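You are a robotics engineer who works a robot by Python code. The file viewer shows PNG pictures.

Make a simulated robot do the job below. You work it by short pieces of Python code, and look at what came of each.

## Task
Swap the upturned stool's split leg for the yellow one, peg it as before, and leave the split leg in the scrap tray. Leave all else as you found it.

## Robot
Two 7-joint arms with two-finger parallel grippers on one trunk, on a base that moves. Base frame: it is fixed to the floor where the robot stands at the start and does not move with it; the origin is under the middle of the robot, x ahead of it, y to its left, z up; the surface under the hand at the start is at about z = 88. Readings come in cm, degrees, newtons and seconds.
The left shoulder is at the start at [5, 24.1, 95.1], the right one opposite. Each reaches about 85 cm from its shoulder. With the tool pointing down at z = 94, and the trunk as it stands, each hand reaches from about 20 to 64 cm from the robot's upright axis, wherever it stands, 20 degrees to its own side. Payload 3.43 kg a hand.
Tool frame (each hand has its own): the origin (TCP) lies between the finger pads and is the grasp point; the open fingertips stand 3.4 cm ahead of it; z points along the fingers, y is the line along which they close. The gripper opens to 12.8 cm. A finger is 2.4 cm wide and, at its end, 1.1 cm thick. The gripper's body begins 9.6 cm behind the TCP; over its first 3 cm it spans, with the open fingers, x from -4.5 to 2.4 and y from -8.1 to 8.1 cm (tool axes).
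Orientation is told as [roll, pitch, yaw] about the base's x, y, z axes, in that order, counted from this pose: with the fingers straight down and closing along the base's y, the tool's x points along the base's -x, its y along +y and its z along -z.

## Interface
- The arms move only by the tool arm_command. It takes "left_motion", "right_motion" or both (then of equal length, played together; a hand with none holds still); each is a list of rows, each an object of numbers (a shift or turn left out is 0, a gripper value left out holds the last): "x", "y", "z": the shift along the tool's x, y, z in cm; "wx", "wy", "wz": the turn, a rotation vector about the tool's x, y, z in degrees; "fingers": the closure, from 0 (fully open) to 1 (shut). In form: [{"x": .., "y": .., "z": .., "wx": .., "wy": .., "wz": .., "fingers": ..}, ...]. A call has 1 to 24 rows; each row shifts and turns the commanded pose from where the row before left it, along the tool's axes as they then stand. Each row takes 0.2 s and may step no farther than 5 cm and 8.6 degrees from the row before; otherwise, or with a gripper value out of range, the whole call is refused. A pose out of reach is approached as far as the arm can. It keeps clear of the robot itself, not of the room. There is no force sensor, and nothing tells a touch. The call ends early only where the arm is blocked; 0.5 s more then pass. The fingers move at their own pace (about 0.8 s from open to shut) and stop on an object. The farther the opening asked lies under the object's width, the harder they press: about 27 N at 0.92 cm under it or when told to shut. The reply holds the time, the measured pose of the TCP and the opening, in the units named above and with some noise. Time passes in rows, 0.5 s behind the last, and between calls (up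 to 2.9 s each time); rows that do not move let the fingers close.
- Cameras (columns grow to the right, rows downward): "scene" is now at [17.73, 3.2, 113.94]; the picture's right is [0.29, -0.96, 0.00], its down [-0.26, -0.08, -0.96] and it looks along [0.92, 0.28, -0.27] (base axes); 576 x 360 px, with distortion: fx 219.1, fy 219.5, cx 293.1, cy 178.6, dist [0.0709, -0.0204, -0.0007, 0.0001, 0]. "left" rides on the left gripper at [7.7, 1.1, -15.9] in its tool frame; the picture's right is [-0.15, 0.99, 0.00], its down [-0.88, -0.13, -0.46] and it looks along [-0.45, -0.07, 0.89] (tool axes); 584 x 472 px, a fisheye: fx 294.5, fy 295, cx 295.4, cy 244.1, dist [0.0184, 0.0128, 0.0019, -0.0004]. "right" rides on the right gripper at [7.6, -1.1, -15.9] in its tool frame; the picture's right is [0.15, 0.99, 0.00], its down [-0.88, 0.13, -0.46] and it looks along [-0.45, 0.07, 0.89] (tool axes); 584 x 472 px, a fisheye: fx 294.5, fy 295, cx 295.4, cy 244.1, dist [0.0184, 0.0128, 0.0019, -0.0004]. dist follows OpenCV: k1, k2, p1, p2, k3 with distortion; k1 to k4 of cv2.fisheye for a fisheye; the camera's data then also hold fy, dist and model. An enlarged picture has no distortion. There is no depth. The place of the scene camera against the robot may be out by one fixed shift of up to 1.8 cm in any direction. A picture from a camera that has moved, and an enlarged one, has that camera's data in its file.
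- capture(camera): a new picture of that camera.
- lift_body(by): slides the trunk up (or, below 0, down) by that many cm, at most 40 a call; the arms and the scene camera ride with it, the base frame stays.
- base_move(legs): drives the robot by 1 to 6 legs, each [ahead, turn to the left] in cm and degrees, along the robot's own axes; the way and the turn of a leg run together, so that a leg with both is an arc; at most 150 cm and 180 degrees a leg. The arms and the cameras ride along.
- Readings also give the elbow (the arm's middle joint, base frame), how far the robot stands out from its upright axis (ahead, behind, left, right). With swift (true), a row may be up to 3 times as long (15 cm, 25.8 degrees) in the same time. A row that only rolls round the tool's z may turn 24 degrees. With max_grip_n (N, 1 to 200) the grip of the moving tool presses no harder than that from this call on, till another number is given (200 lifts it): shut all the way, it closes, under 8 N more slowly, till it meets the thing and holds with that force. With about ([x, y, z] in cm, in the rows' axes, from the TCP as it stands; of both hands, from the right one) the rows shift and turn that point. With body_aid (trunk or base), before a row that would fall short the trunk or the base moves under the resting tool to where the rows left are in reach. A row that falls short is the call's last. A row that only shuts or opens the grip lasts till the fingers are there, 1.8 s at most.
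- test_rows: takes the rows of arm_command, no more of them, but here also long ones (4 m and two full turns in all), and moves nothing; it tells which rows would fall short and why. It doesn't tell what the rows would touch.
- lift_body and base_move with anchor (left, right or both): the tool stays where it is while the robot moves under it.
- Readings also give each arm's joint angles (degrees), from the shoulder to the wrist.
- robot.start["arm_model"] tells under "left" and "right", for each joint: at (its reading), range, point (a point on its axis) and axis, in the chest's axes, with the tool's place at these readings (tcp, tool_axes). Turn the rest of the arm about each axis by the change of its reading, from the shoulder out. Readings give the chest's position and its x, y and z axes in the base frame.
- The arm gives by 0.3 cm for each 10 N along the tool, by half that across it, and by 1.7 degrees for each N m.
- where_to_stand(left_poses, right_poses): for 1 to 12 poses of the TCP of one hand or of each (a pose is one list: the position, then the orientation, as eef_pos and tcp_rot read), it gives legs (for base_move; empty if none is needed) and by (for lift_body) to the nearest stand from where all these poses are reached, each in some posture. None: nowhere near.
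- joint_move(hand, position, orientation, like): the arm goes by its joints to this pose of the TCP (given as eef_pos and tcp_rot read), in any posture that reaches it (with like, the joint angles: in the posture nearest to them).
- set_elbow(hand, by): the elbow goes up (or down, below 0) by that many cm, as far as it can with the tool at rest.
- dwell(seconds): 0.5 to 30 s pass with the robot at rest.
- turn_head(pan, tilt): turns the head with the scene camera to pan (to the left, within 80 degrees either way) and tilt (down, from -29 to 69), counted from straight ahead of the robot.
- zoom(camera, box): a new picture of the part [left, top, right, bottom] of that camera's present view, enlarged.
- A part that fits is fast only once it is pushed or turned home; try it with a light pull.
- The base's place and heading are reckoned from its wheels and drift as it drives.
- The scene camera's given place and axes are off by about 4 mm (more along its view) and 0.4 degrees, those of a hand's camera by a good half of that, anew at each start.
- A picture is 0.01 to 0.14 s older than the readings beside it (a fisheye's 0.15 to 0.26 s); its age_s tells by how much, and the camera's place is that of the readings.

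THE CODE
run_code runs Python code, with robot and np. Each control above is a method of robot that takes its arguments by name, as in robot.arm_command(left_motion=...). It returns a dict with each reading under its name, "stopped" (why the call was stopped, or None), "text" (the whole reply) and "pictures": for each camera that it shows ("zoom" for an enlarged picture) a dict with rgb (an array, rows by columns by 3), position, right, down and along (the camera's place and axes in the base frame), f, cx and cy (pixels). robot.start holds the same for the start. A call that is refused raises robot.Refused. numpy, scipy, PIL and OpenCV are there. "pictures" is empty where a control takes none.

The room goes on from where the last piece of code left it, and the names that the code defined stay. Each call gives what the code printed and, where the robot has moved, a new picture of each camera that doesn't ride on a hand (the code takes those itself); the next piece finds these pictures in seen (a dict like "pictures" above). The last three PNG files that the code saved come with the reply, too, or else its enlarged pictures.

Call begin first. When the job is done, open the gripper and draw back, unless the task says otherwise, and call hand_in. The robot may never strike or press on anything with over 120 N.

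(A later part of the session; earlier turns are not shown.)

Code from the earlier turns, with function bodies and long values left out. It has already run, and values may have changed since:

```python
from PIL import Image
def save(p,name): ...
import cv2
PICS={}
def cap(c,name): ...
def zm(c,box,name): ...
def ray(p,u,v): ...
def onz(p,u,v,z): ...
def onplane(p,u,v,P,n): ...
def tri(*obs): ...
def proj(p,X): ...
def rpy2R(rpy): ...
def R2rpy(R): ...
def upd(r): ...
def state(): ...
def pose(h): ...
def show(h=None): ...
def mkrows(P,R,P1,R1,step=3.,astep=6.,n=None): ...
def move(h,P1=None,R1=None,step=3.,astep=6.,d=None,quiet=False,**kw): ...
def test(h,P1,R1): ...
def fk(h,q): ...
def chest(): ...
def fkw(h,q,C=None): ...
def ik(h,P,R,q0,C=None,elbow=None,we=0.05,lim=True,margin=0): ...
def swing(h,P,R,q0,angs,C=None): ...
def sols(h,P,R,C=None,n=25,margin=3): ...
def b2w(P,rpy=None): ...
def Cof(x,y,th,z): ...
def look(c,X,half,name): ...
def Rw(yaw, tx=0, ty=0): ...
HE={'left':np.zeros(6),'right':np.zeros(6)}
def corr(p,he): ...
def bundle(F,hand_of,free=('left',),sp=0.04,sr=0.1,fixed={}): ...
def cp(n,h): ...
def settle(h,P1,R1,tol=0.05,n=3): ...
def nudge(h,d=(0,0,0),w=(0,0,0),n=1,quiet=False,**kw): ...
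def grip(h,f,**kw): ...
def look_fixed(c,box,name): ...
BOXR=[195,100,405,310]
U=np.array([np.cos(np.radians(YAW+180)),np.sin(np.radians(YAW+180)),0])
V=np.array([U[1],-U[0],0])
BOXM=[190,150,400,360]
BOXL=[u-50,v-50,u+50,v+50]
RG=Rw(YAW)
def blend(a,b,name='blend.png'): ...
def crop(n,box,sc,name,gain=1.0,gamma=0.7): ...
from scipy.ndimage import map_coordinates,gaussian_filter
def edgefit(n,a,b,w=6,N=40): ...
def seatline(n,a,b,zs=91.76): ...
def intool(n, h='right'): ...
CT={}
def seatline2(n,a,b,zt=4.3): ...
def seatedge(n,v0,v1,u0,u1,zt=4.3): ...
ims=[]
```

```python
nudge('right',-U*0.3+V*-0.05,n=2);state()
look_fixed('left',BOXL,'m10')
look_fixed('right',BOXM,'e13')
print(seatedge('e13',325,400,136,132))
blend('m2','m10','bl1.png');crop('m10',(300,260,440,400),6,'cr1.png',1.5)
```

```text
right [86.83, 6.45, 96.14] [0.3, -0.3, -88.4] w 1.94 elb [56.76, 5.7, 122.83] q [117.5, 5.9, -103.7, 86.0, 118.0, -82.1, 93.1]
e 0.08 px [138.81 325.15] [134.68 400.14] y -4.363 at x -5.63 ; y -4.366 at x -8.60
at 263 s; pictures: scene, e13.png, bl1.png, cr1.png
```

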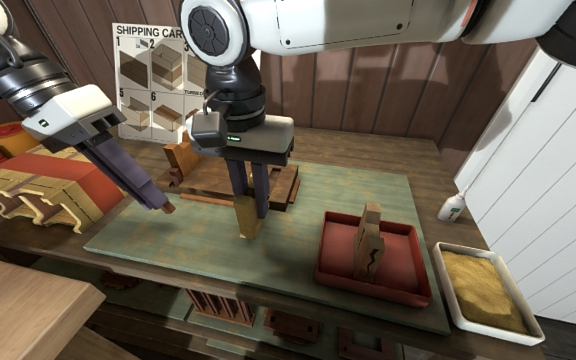

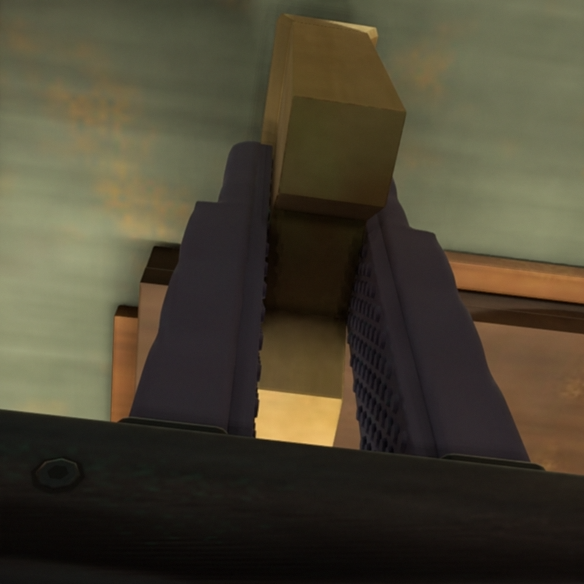

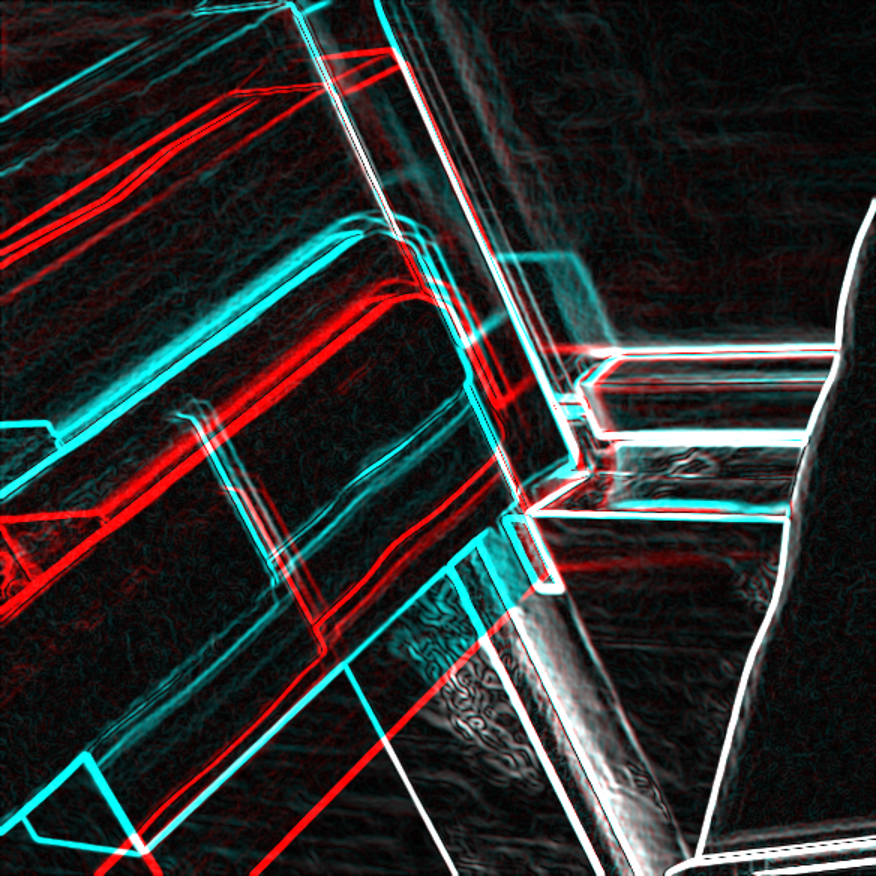

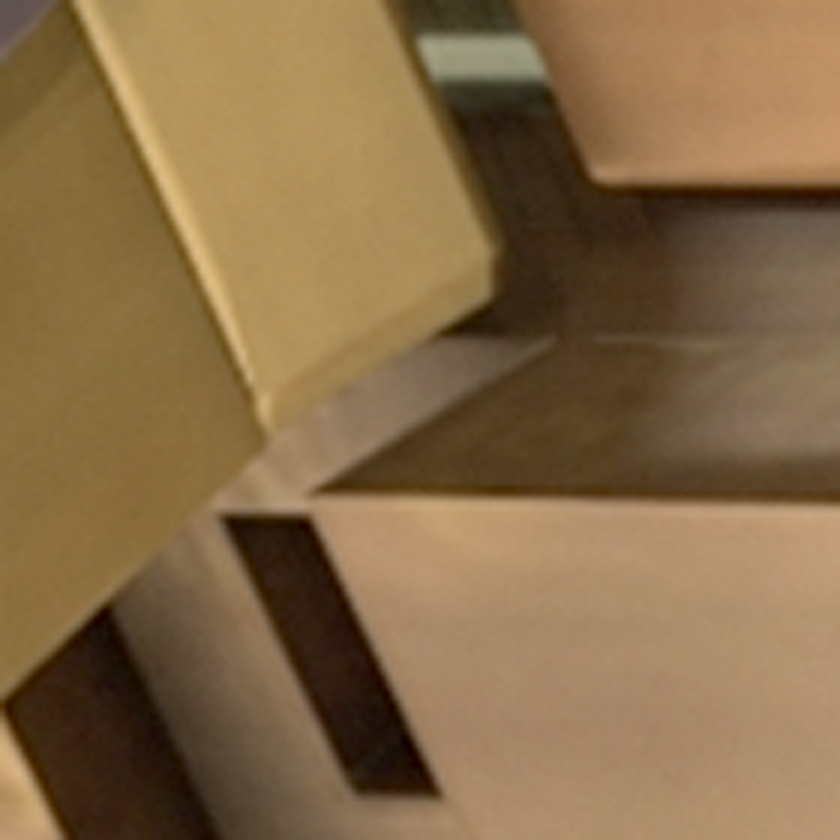

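```python
nudge('right',-U*0.6+V*0.015,n=4);state()
look_fixed('left',BOXL,'m11')
look_fixed('right',BOXM,'e14')
print(seatedge('e14',310,400,138,133))
crop('m11',(300,260,440,400),6,'cr1.png',1.5)
```

```text
right [86.81, 6.06, 96.15] [0.4, 0.6, -88.2] w 1.94 elb [56.79, 5.54, 122.86] q [117.8, 5.9, -104.5, 84.8, 119.4, -82.1, 91.5]
e 0.10 px [140.87 310.16] [135.25 400.13] y -4.324 at x -5.07 ; y -4.347 at x -8.60
at 265 s; pictures: scene, m11.png, e14.png, cr1.png
```

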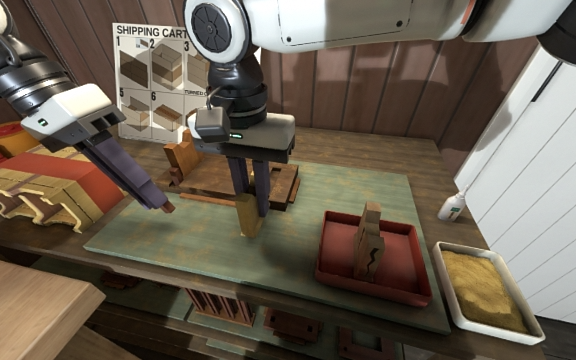

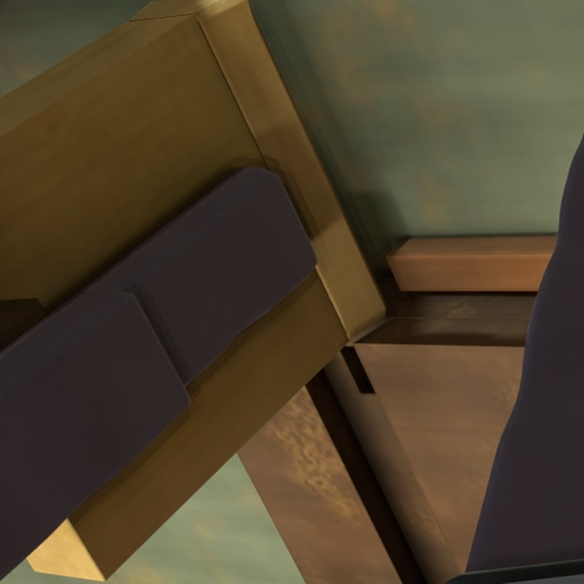

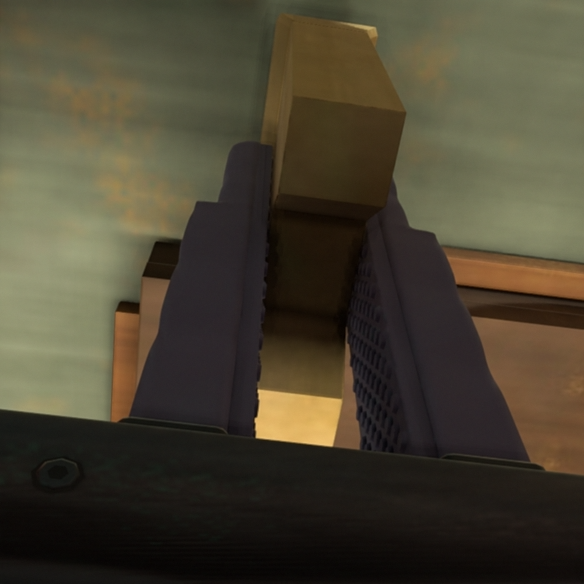

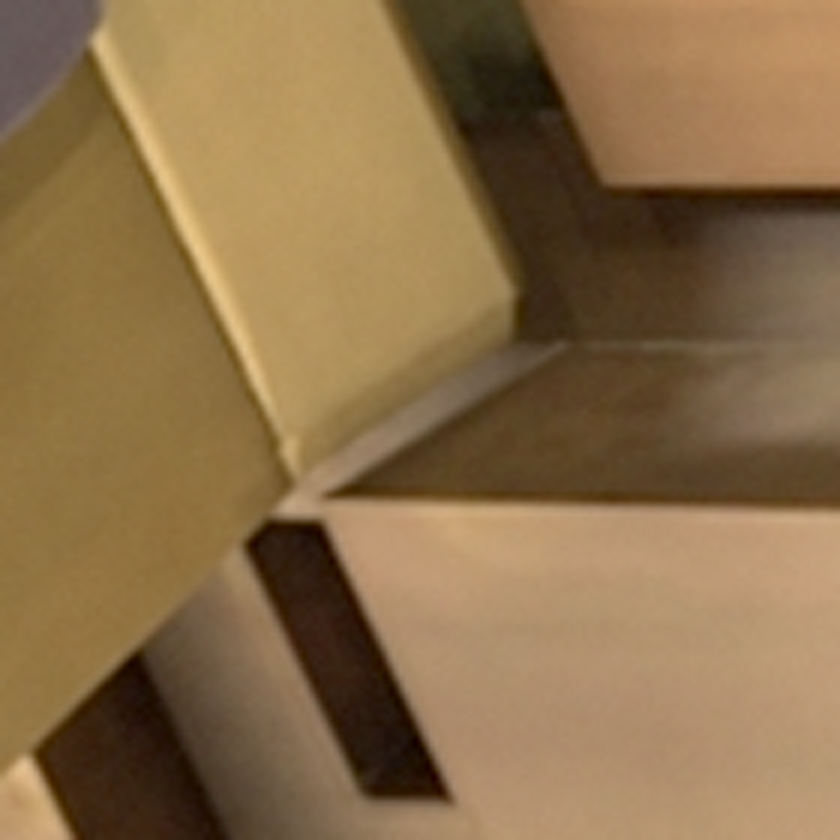

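```python
nudge('right',U*0.2+V*0.10,n=3);state()
look_fixed('left',BOXL,'m12')
look_fixed('right',BOXM,'e15')
print(seatedge('e15',310,400,138,133))
crop('m12',(300,260,440,400),6,'cr1.png',1.5)
```

```text
right [86.86, 6.14, 96.1] [0.2, 0.2, -88.4] w 1.94 elb [57.0, 6.05, 122.79] q [117.9, 5.6, -104.5, 84.8, 119.2, -82.1, 92.0]
e 0.52 px [137.01 309.94] [135.21 400.12] y -4.444 at x -5.07 ; y -4.349 at x -8.60
at 266 s; pictures: scene, m12.png, e15.png, cr1.png
```

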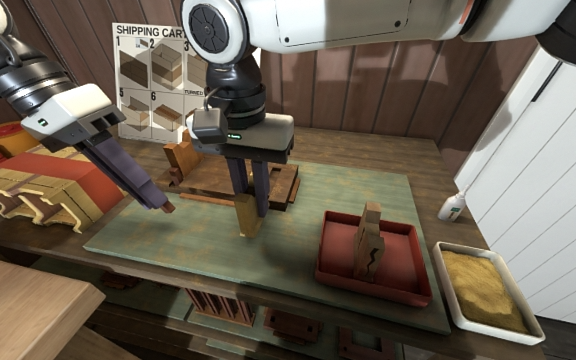

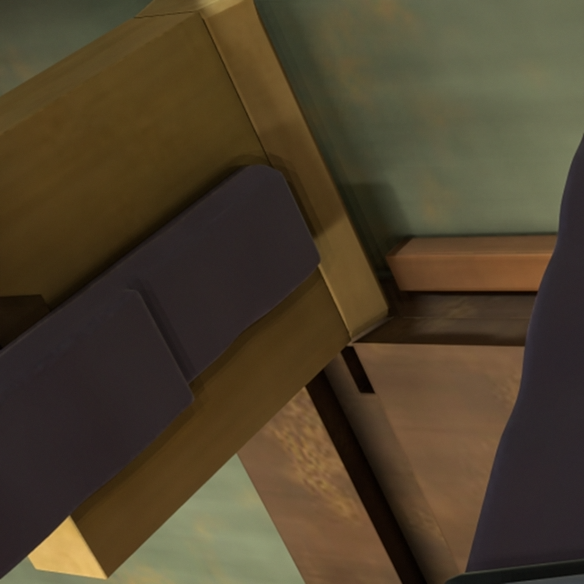

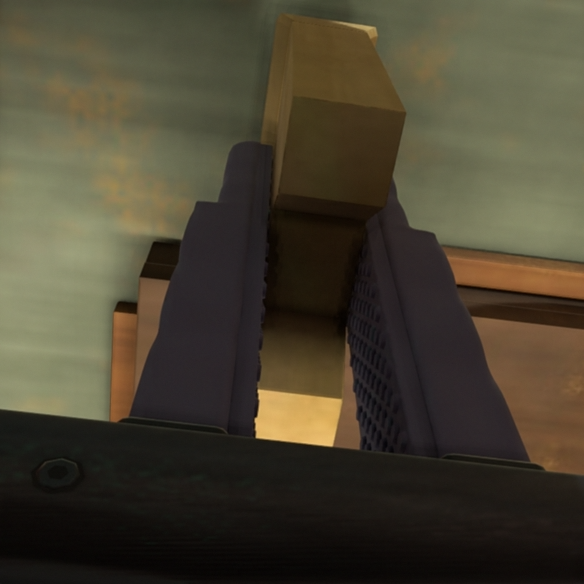

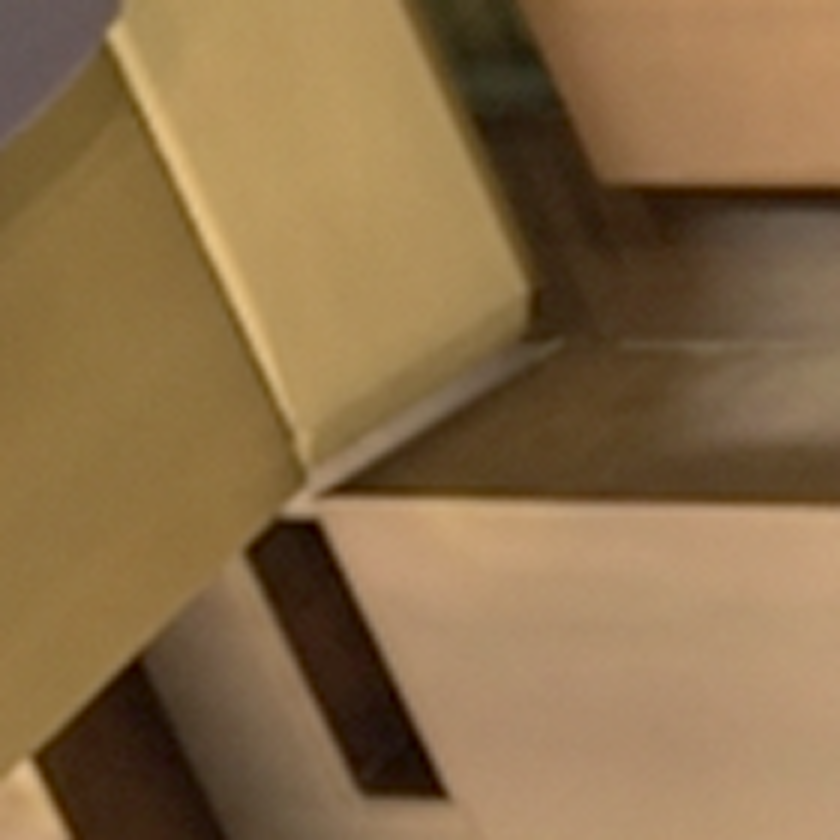

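```python
nudge('right',[0,0,0.08],n=1)
nudge('right',-U*0.5,n=4);state()
look_fixed('left',BOXL,'m13')
look_fixed('right',BOXM,'e16')
print(seatedge('e16',310,400,139,134))
crop('m13',(300,260,440,400),6,'cr1.png',1.5)
```

```text
right [86.86, 6.14, 96.1] [0.2, 0.2, -88.4] w 1.94 elb [57.0, 6.05, 122.79] q [117.9, 5.6, -104.5, 84.8, 119.2, -82.1, 92.0]
right [86.83, 5.92, 96.14] [0.1, 0.9, -88.2] w 1.95 elb [56.73, 5.89, 122.65] q [117.5, 5.7, -104.3, 83.9, 119.5, -82.6, 90.9]
e 0.20 px [138.44 309.97] [133.82 399.99] y -4.400 at x -5.07 ; y -4.395 at x -8.60
at 268 s; pictures: scene, m13.png, e16.png, cr1.png
```

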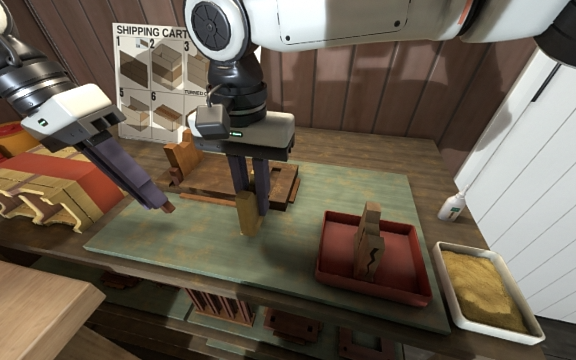

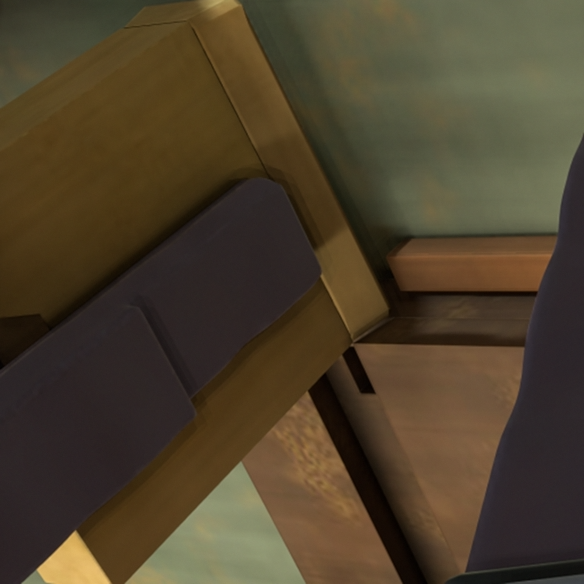

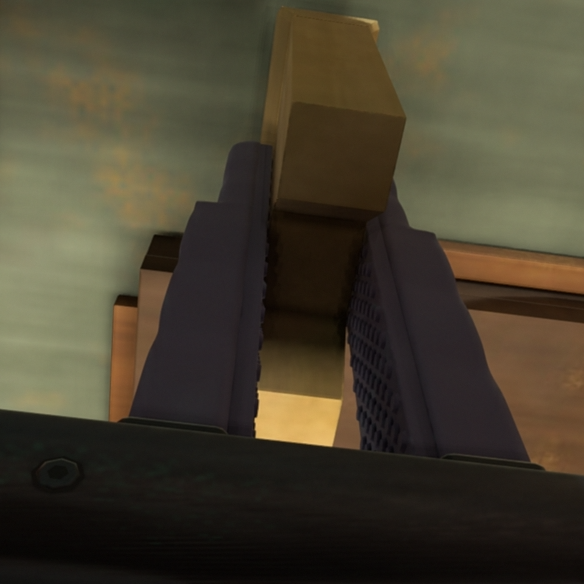

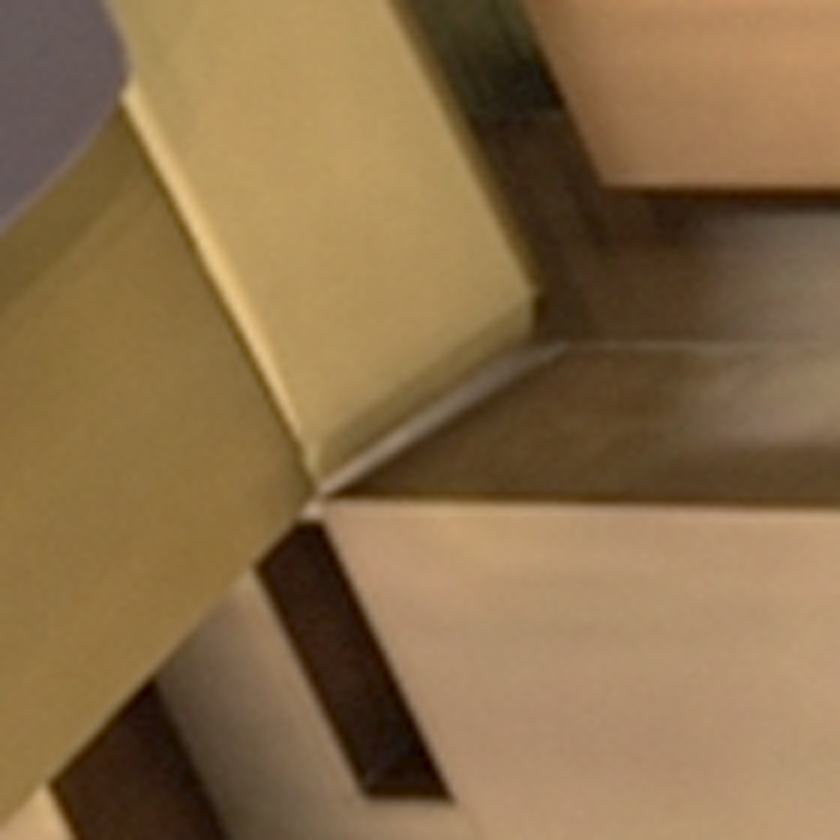

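```python
nudge('right',U*0.85,n=3)
nudge('right',[0,0,0.12],w=[-2.0,0,0],n=3);state()
look_fixed('left',BOXL,'m14')
look_fixed('right',BOXM,'e17')
print(seatedge('e17',325,400,137,133))
blend('m2','m14','bl1.png');crop('m14',(300,260,440,400),6,'cr1.png',1.5)
```

```text
right [86.84, 6.25, 96.11] [0.3, -0.3, -88.5] w 1.94 elb [56.82, 5.83, 122.71] q [118.1, 5.7, -104.3, 85.6, 118.7, -81.8, 92.7]
right [86.87, 6.27, 96.23] [0.3, -2.4, -88.5] w 1.94 elb [56.88, 6.03, 123.45] q [119.1, 5.6, -104.6, 87.2, 117.4, -81.2, 94.2]
e 0.02 px [141.02 325.21] [136.92 400.21] y -4.294 at x -5.62 ; y -4.292 at x -8.60
at 270 s; pictures: scene, e17.png, bl1.png, cr1.png
```

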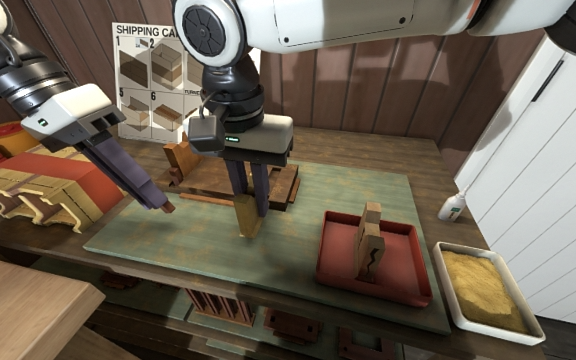

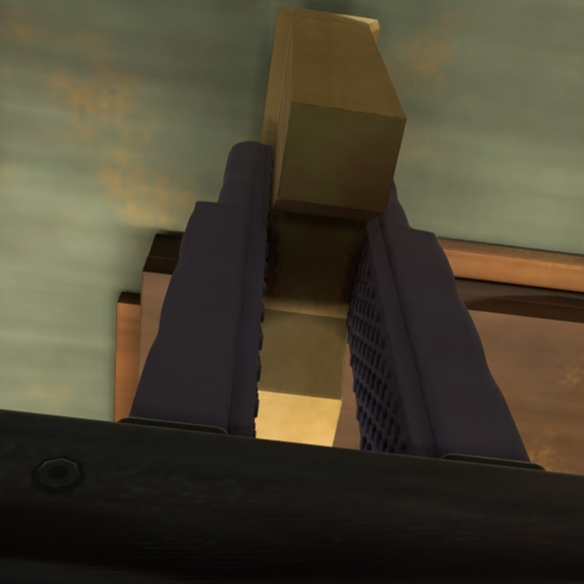

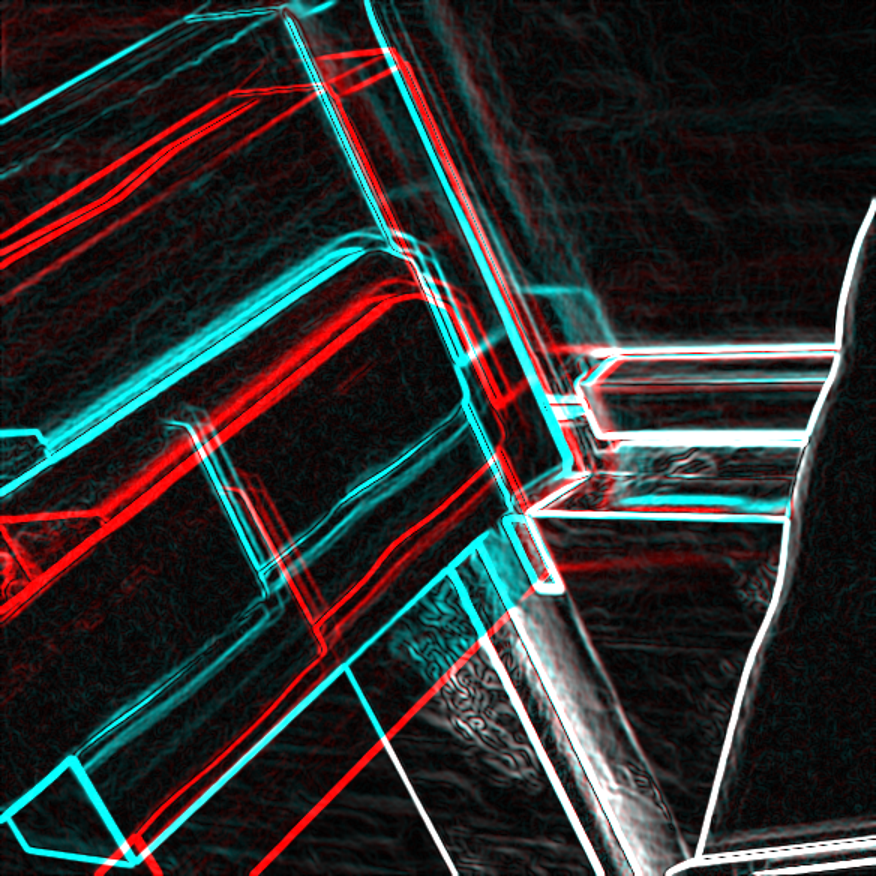

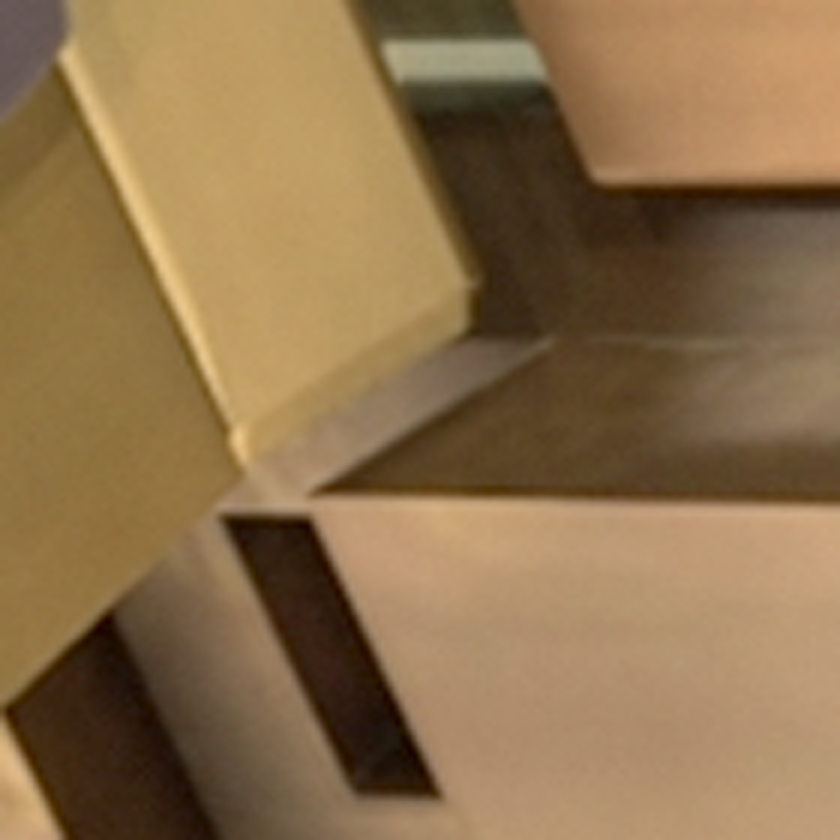

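```python
pl=cp('m14','left');X0=np.array([87.9,2.4,91.7])
a,b=proj(pl,[X0,X0+U]);d=(b-a)/np.linalg.norm(b-a);nn=np.array([-d[1],d[0]]);nn*=np.sign(nn[0])
sx=(proj(pl,X0+V)[0]-a)@nn;sz=(proj(pl,X0+[0,0,1])[0]-a)@nn;print('px per cm: x',sx,'z',sz,'dir',d,a)
def lineoff(n,a,b,w=5):
    A,B,e=edgefit(n,a,b,w=w);return A,B,e
def legoff(n,du=0):
    # bottom edge of the dovetail against the groove's lip, across the slide direction
    A,B,e=edgefit(n,(278+du,70),(360+du,255),w=6);C,D,e2=edgefit(n,(380,400),(462,570),w=6)
    f=lambda A,B,v:A[0]+(B[0]-A[0])*(v-A[1])/(B[1]-A[1])
    return round(f(A,B,318),2),round(f(A,B,70),2),round(e,2),round(f(C,D,400),2),round(e2,2)
for n,du in [('m2',0),('m3',-3),('m5',-4),('m9',0),('m10',0),('m12',0),('m14',-6)]:print(n,legoff(n,du))
def groove_y(n,v0,v1,u0,u1,pitch,dz):
    A,B,e=edgefit(n,(u0,v0),(u1,v1),w=4);p=intool(n);t=np.radians(pitch)
    out=[onplane(p,*q,[0,0,4.3+dz],[np.sin(-t),0,np.cos(t)]) for q in (A,B)];return out
print(groove_y('e17',325,400,141,137,-2.4,0.15))
```

```text
px per cm: x 31.087549223741995 z -37.30994272686557 dir [-0.42 -0.91] [360.24 345.66]
m2 (np.float64(390.48), np.float64(279.96), np.float64(0.09), np.float64(379.21), np.float64(0.52))
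m3 (np.float64(385.33), np.float64(280.11), np.float64(0.48), np.float64(377.76), np.float64(0.52))
m5 (np.float64(388.31), np.float64(273.94), np.float64(0.1), np.float64(378.6), np.float64(0.23))
m9 (np.float64(388.51), np.float64(279.33), np.float64(0.13), np.float64(378.22), np.float64(0.34))
m10 (np.float64(389.35), np.float64(280.21), np.float64(0.1), np.float64(378.58), np.float64(0.41))
m12 (np.float64(392.85), np.float64(281.49), np.float64(0.11), np.float64(378.85), np.float64(0.47))
m14 (np.float64(384.03), np.float64(273.08), np.float64(0.17), np.float64(378.62), np.float64(0.53))
[array([-5.87, -4.36,  4.7 ]), array([-9.01, -4.38,  4.83])]
at 270 s; pictures: none, as the robot has not moved
```

```python
def check(i,dz=0.12,pitch=-2.4):
    look_fixed('left',BOXL,'m%d'%i);look_fixed('right',BOXM,'f%d'%i)
    g=groove_y('f%d'%i,325,400,139.5,135.5,pitch,dz);lat=-(g[0][1]+g[1][1])/2-4.415
    o=legoff('m%d'%i,-3);rel=o[0]-o[3]
    z=-((rel-11.3)-31*(lat-0.025))/37.3
    print('lateral %+.3f  height %+.3f'%(lat,z),g,o)
    crop('m%d'%i,(300,260,440,400),6,'cr1.png',1.5)
nudge('right',V*0.06+[0,0,-0.03],n=1);state()
check(15)
```

```text
right [86.99, 6.31, 96.2] [0.3, -2.3, -88.5] w 1.94 elb [56.87, 6.05, 123.16] q [119.0, 5.4, -104.6, 86.9, 117.5, -81.2, 94.1]
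lateral +0.042  height +0.052 [array([-5.87, -4.5 ,  4.67]), array([-9.  , -4.42,  4.8 ])] (np.float64(388.46), np.float64(278.66), np.float64(0.11), np.float64(378.58), np.float64(0.57))
at 271 s; pictures: scene, m15.png, f15.png, cr1.png
```

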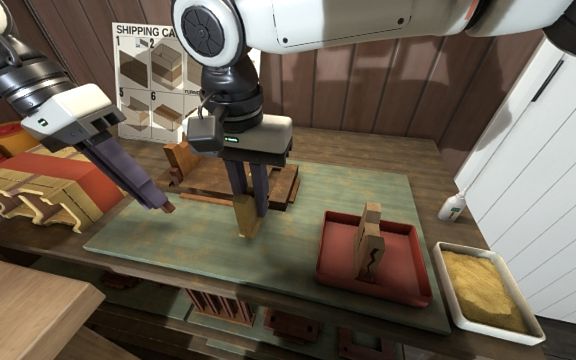

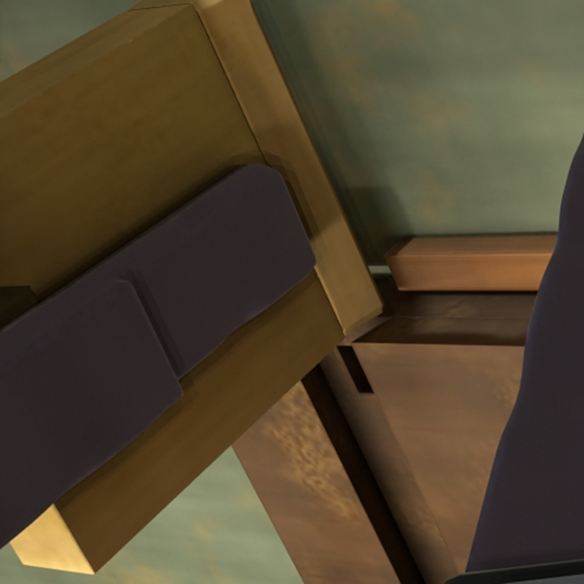

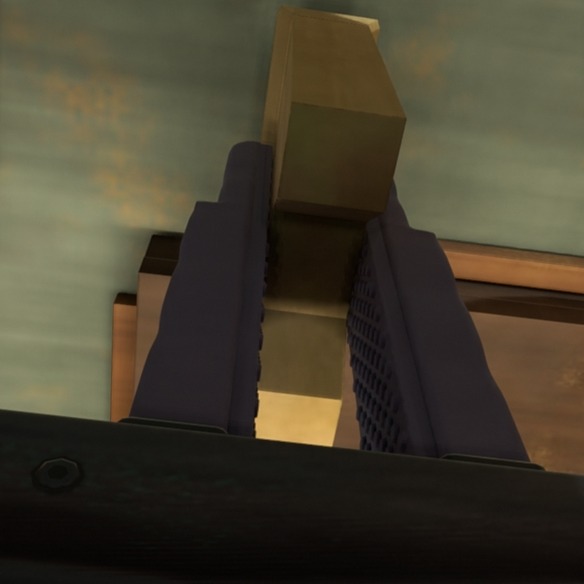

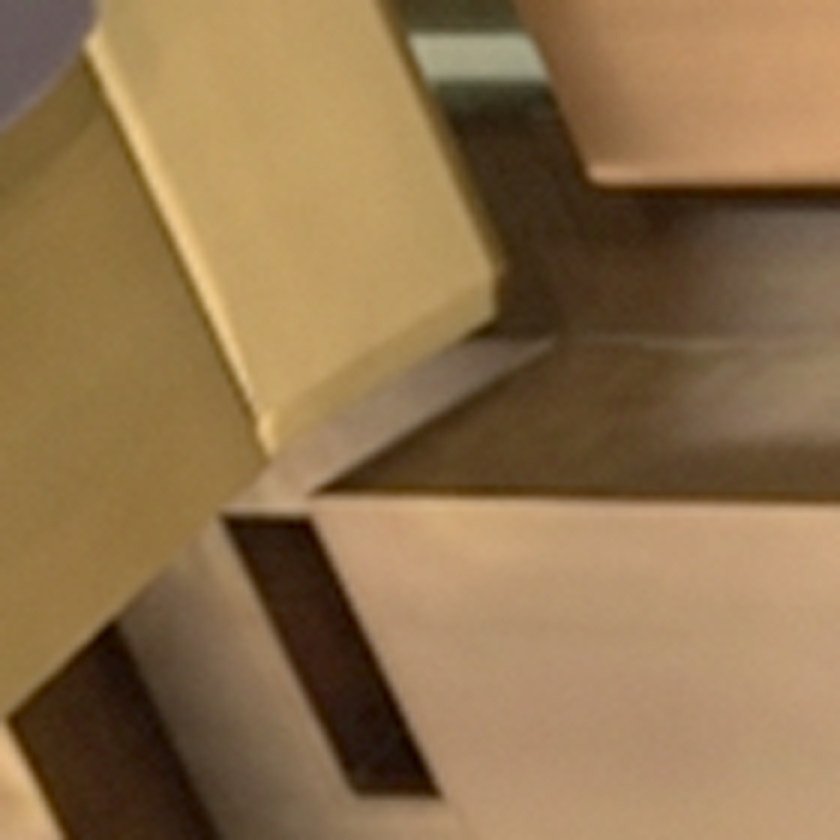

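```python
nudge('right',-U*0.5+[0,0,0.04]+V*-0.01,n=4);state()
check(16)
```

```text
right [87.01, 6.1, 96.35] [0.4, -1.9, -88.2] w 1.94 elb [56.98, 6.2, 123.05] q [118.7, 5.5, -104.4, 86.0, 117.7, -81.6, 93.1]
lateral +0.081  height +0.093 [array([-5.87, -4.55,  4.67]), array([-9.  , -4.44,  4.8 ])] (np.float64(388.59), np.float64(275.11), np.float64(0.18), np.float64(379.02), np.float64(0.55))
at 273 s; pictures: scene, m16.png, f16.png, cr1.png
```

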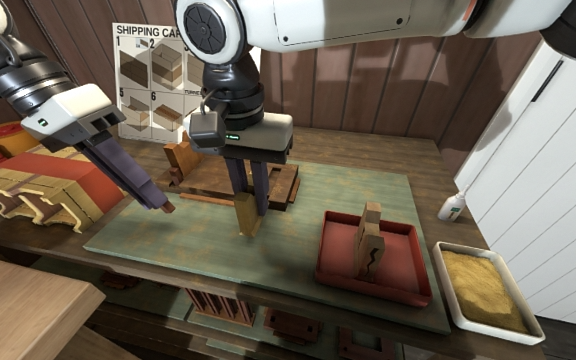

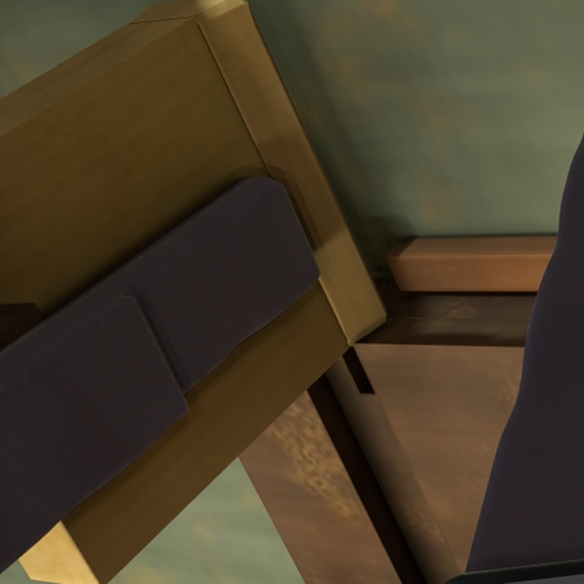

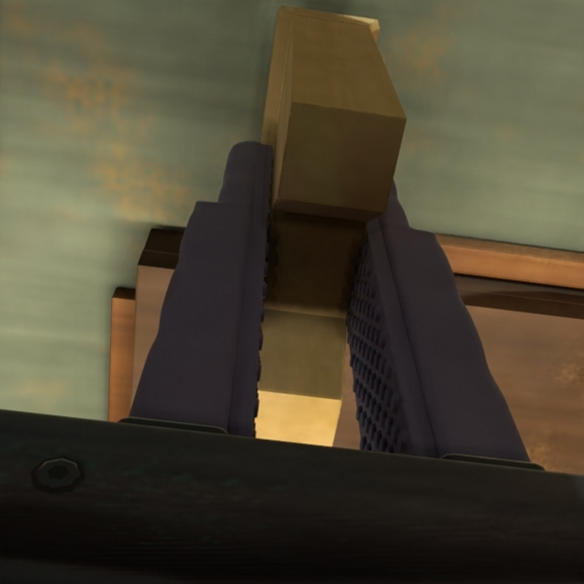

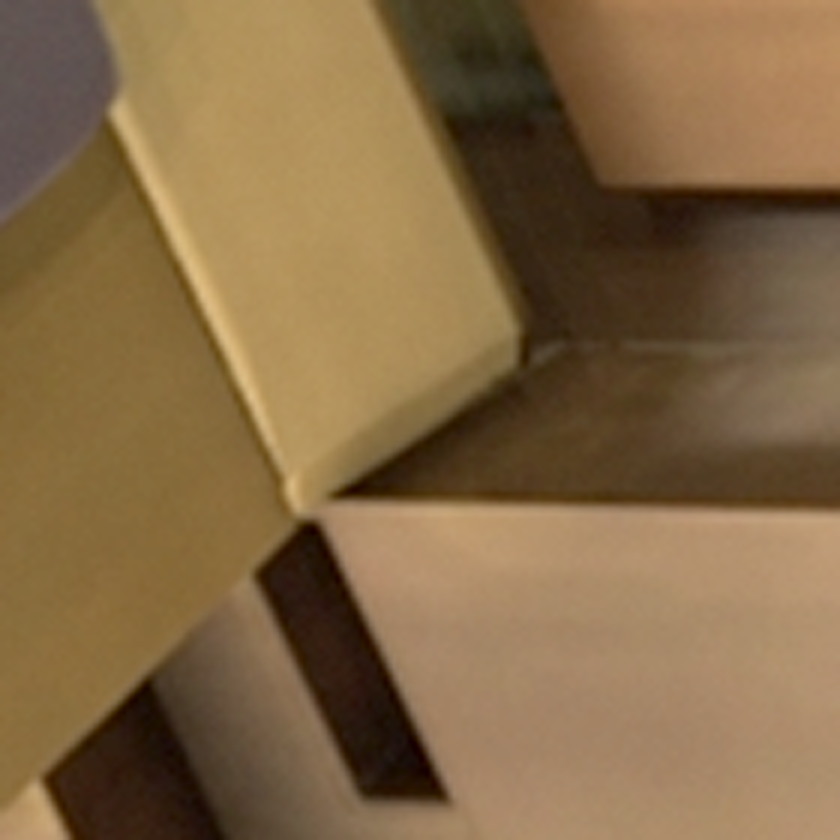

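```python
nudge('right',V*-0.09+[0,0,-0.05],n=2);state()
check(17)
```

```text
right [87.0, 6.1, 96.35] [0.4, -1.8, -88.2] w 1.94 elb [57.16, 5.76, 122.78] q [118.6, 5.5, -104.4, 86.1, 117.7, -81.6, 93.0]
lateral +0.082  height +0.094 [array([-5.87, -4.55,  4.67]), array([-9.  , -4.44,  4.8 ])] (np.float64(388.01), np.float64(273.88), np.float64(0.2), np.float64(378.46), np.float64(0.57))
at 274 s; pictures: scene, m17.png, f17.png, cr1.png
```

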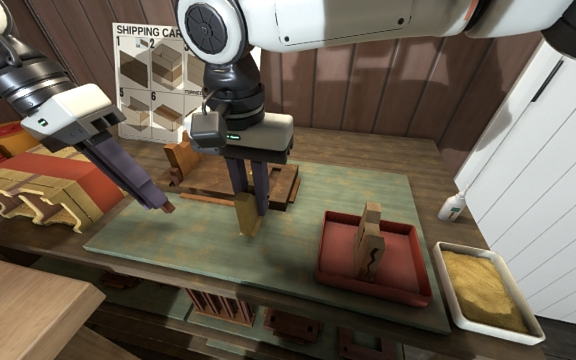

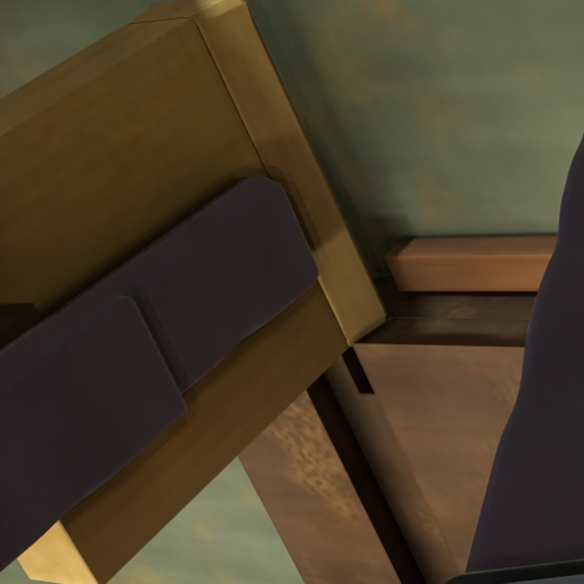

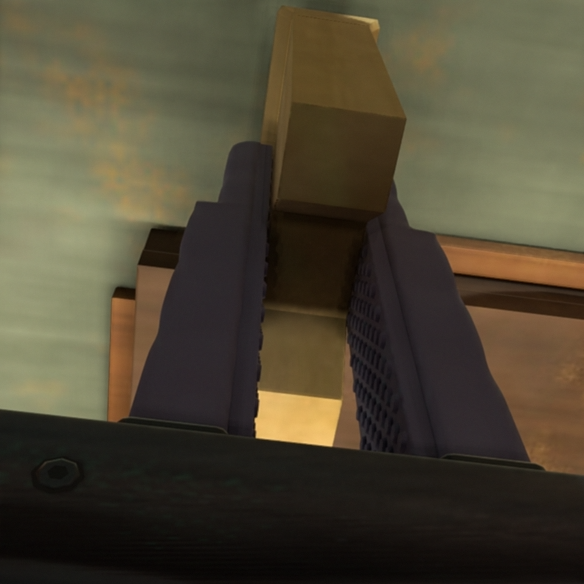

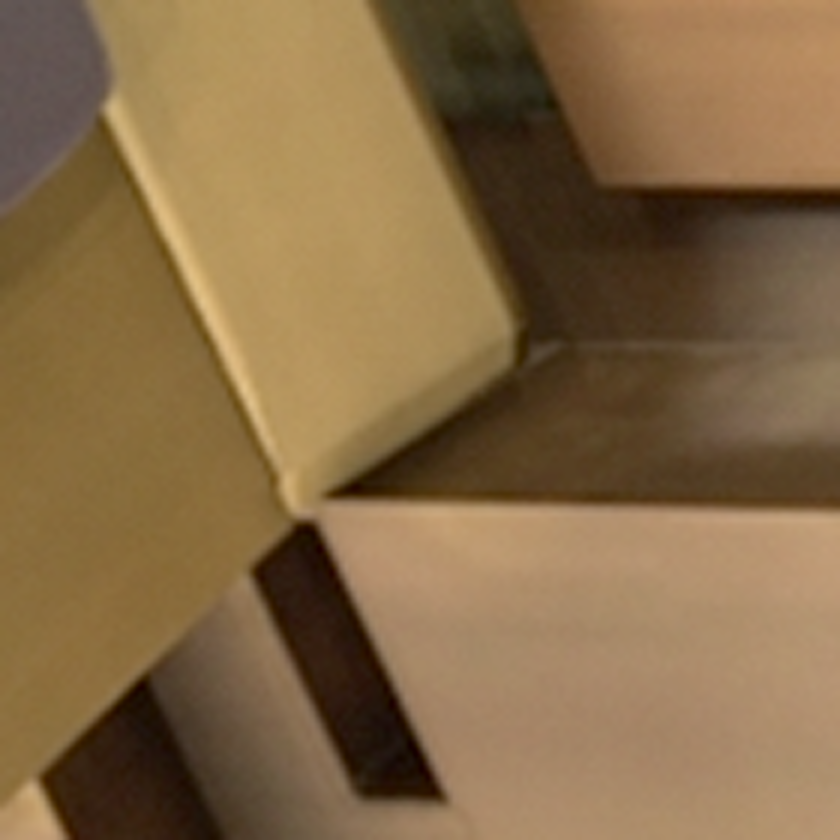

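```python
nudge('right',U*0.25+[0,0,-0.04],n=2);state()
check(18)
```

```text
right [86.87, 5.99, 96.19] [0.3, -2.5, -88.5] w 1.94 elb [56.75, 6.29, 123.11] q [118.7, 5.5, -104.6, 86.4, 117.2, -81.4, 93.7]
lateral +0.022  height -0.022 [array([-5.86, -4.47,  4.67]), array([-8.99, -4.41,  4.8 ])] (np.float64(389.91), np.float64(279.68), np.float64(0.16), np.float64(377.9), np.float64(0.54))
at 275 s; pictures: scene, m18.png, f18.png, cr1.png
```

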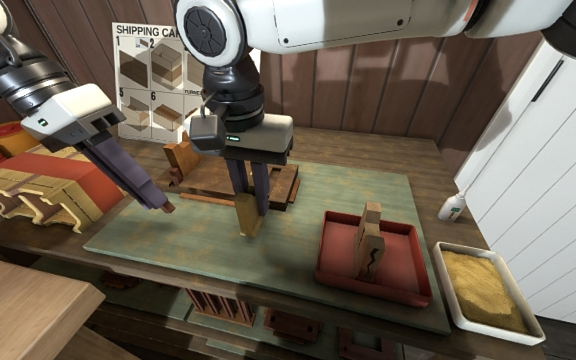

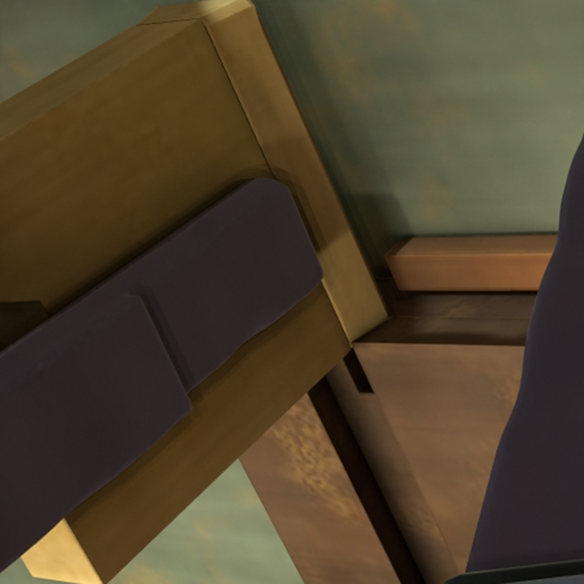

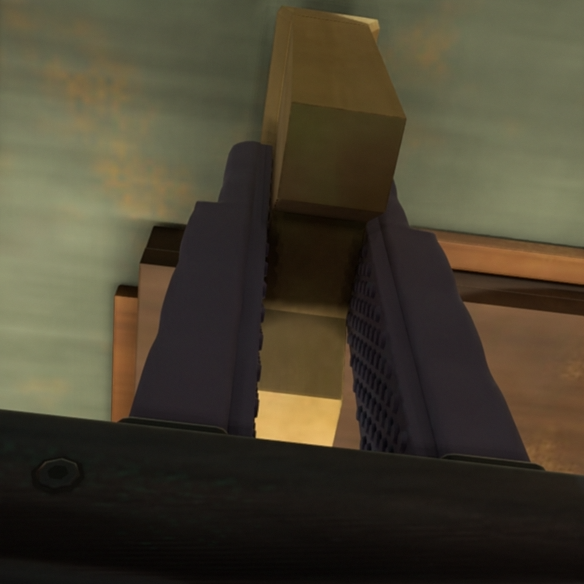

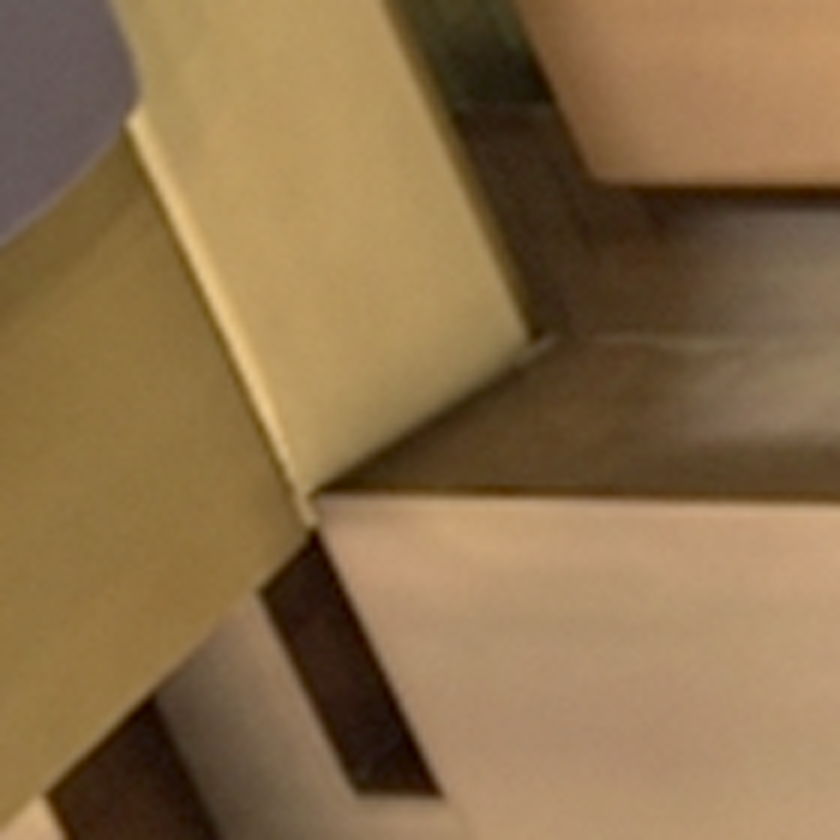

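```python
nudge('right',-U*2.0+[0,0,0.02],n=10);state()
look_fixed('left',BOXL,'m19')
look_fixed('right',BOXM,'f19')
```

```text
right [86.87, 4.08, 96.09] [0.4, -2.2, -88.5] w 1.94 elb [56.52, 5.82, 122.7] q [117.6, 5.9, -104.8, 83.4, 116.6, -82.3, 90.6]
at 278 s; pictures: scene, m19.png, f19.png
```

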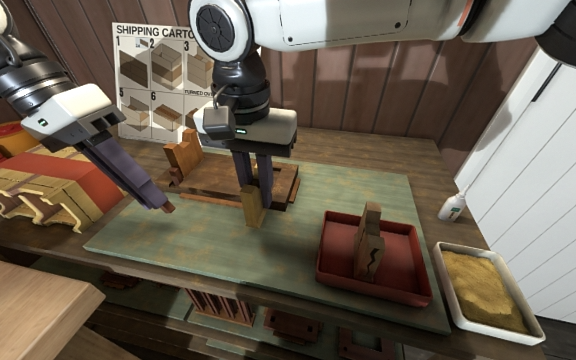

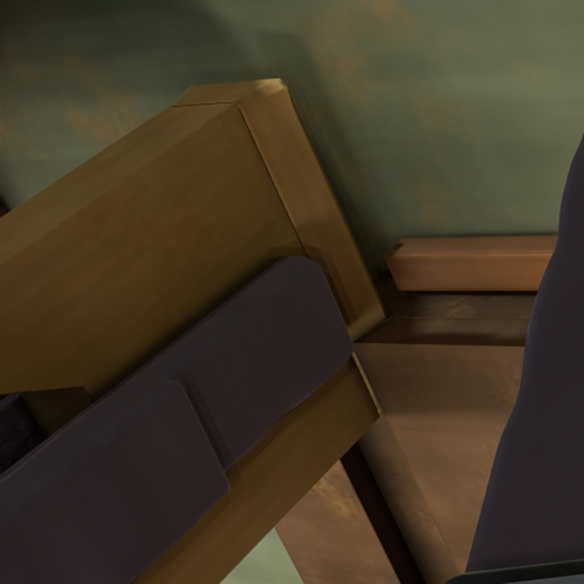

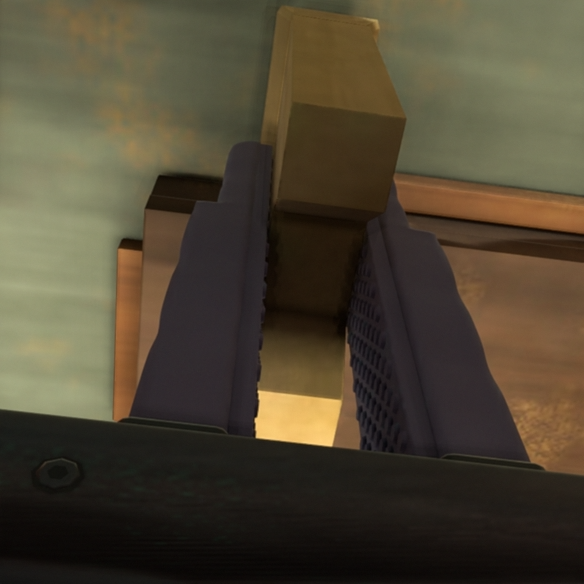

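```python
nudge('right',-U*4.0+V*0.04,n=14);state()
look_fixed('right',BOXR,'f20')
nudge('right',-U*3.8+V*0.04,n=14);state()
look_fixed('right',BOXR,'f21')
look('scene',[87,0,95],50,'f21s')
```

```text
right [87.02, 0.06, 96.2] [0.4, -2.1, -88.5] w 1.94 elb [57.19, 5.35, 121.59] q [115.6, 5.4, -106.0, 75.3, 116.0, -84.1, 83.4]
right [87.1, -3.8, 96.12] [0.5, -2.1, -88.4] w 1.94 elb [58.15, 5.34, 120.58] q [113.8, 3.9, -107.4, 66.0, 116.0, -85.5, 75.9]
at 285 s; pictures: scene, f20.png, f21.png, f21s.png
```

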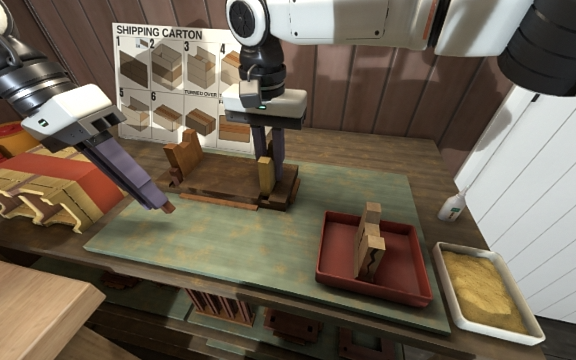

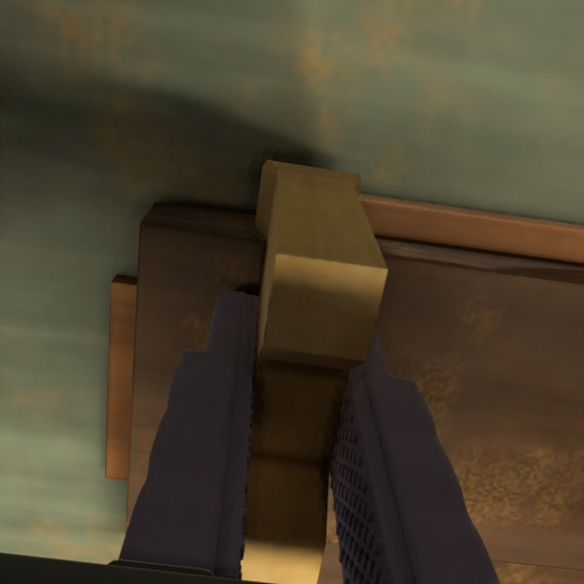

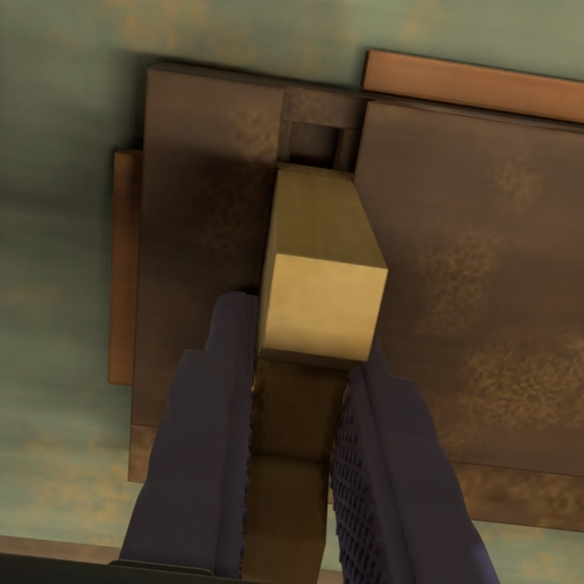

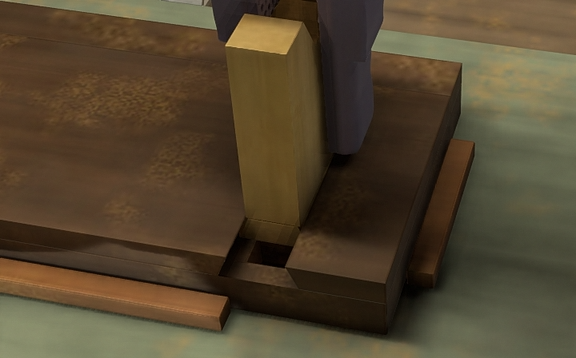

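```python
nudge('right',-U*0.65,n=5);state()
look_fixed('right',BOXR,'f22')
ims=[]
for n in ('c5','f22'):
    im=PICS[n]['rgb'][80:220,250:390].astype(float)/255
    ims.append(cv2.resize(((im*1.5).clip(0,1)**0.7*255).astype(np.uint8),None,fx=4,fy=4,interpolation=cv2.INTER_CUBIC))
Image.fromarray(np.hstack(ims)).save('cr1.png')
```

```text
right [87.17, -4.24, 96.23] [0.4, -2.0, -88.2] w 1.94 elb [58.36, 5.23, 120.74] q [113.3, 3.6, -107.3, 64.6, 116.0, -86.0, 74.7]
at 286 s; pictures: scene, f22.png, cr1.png
```

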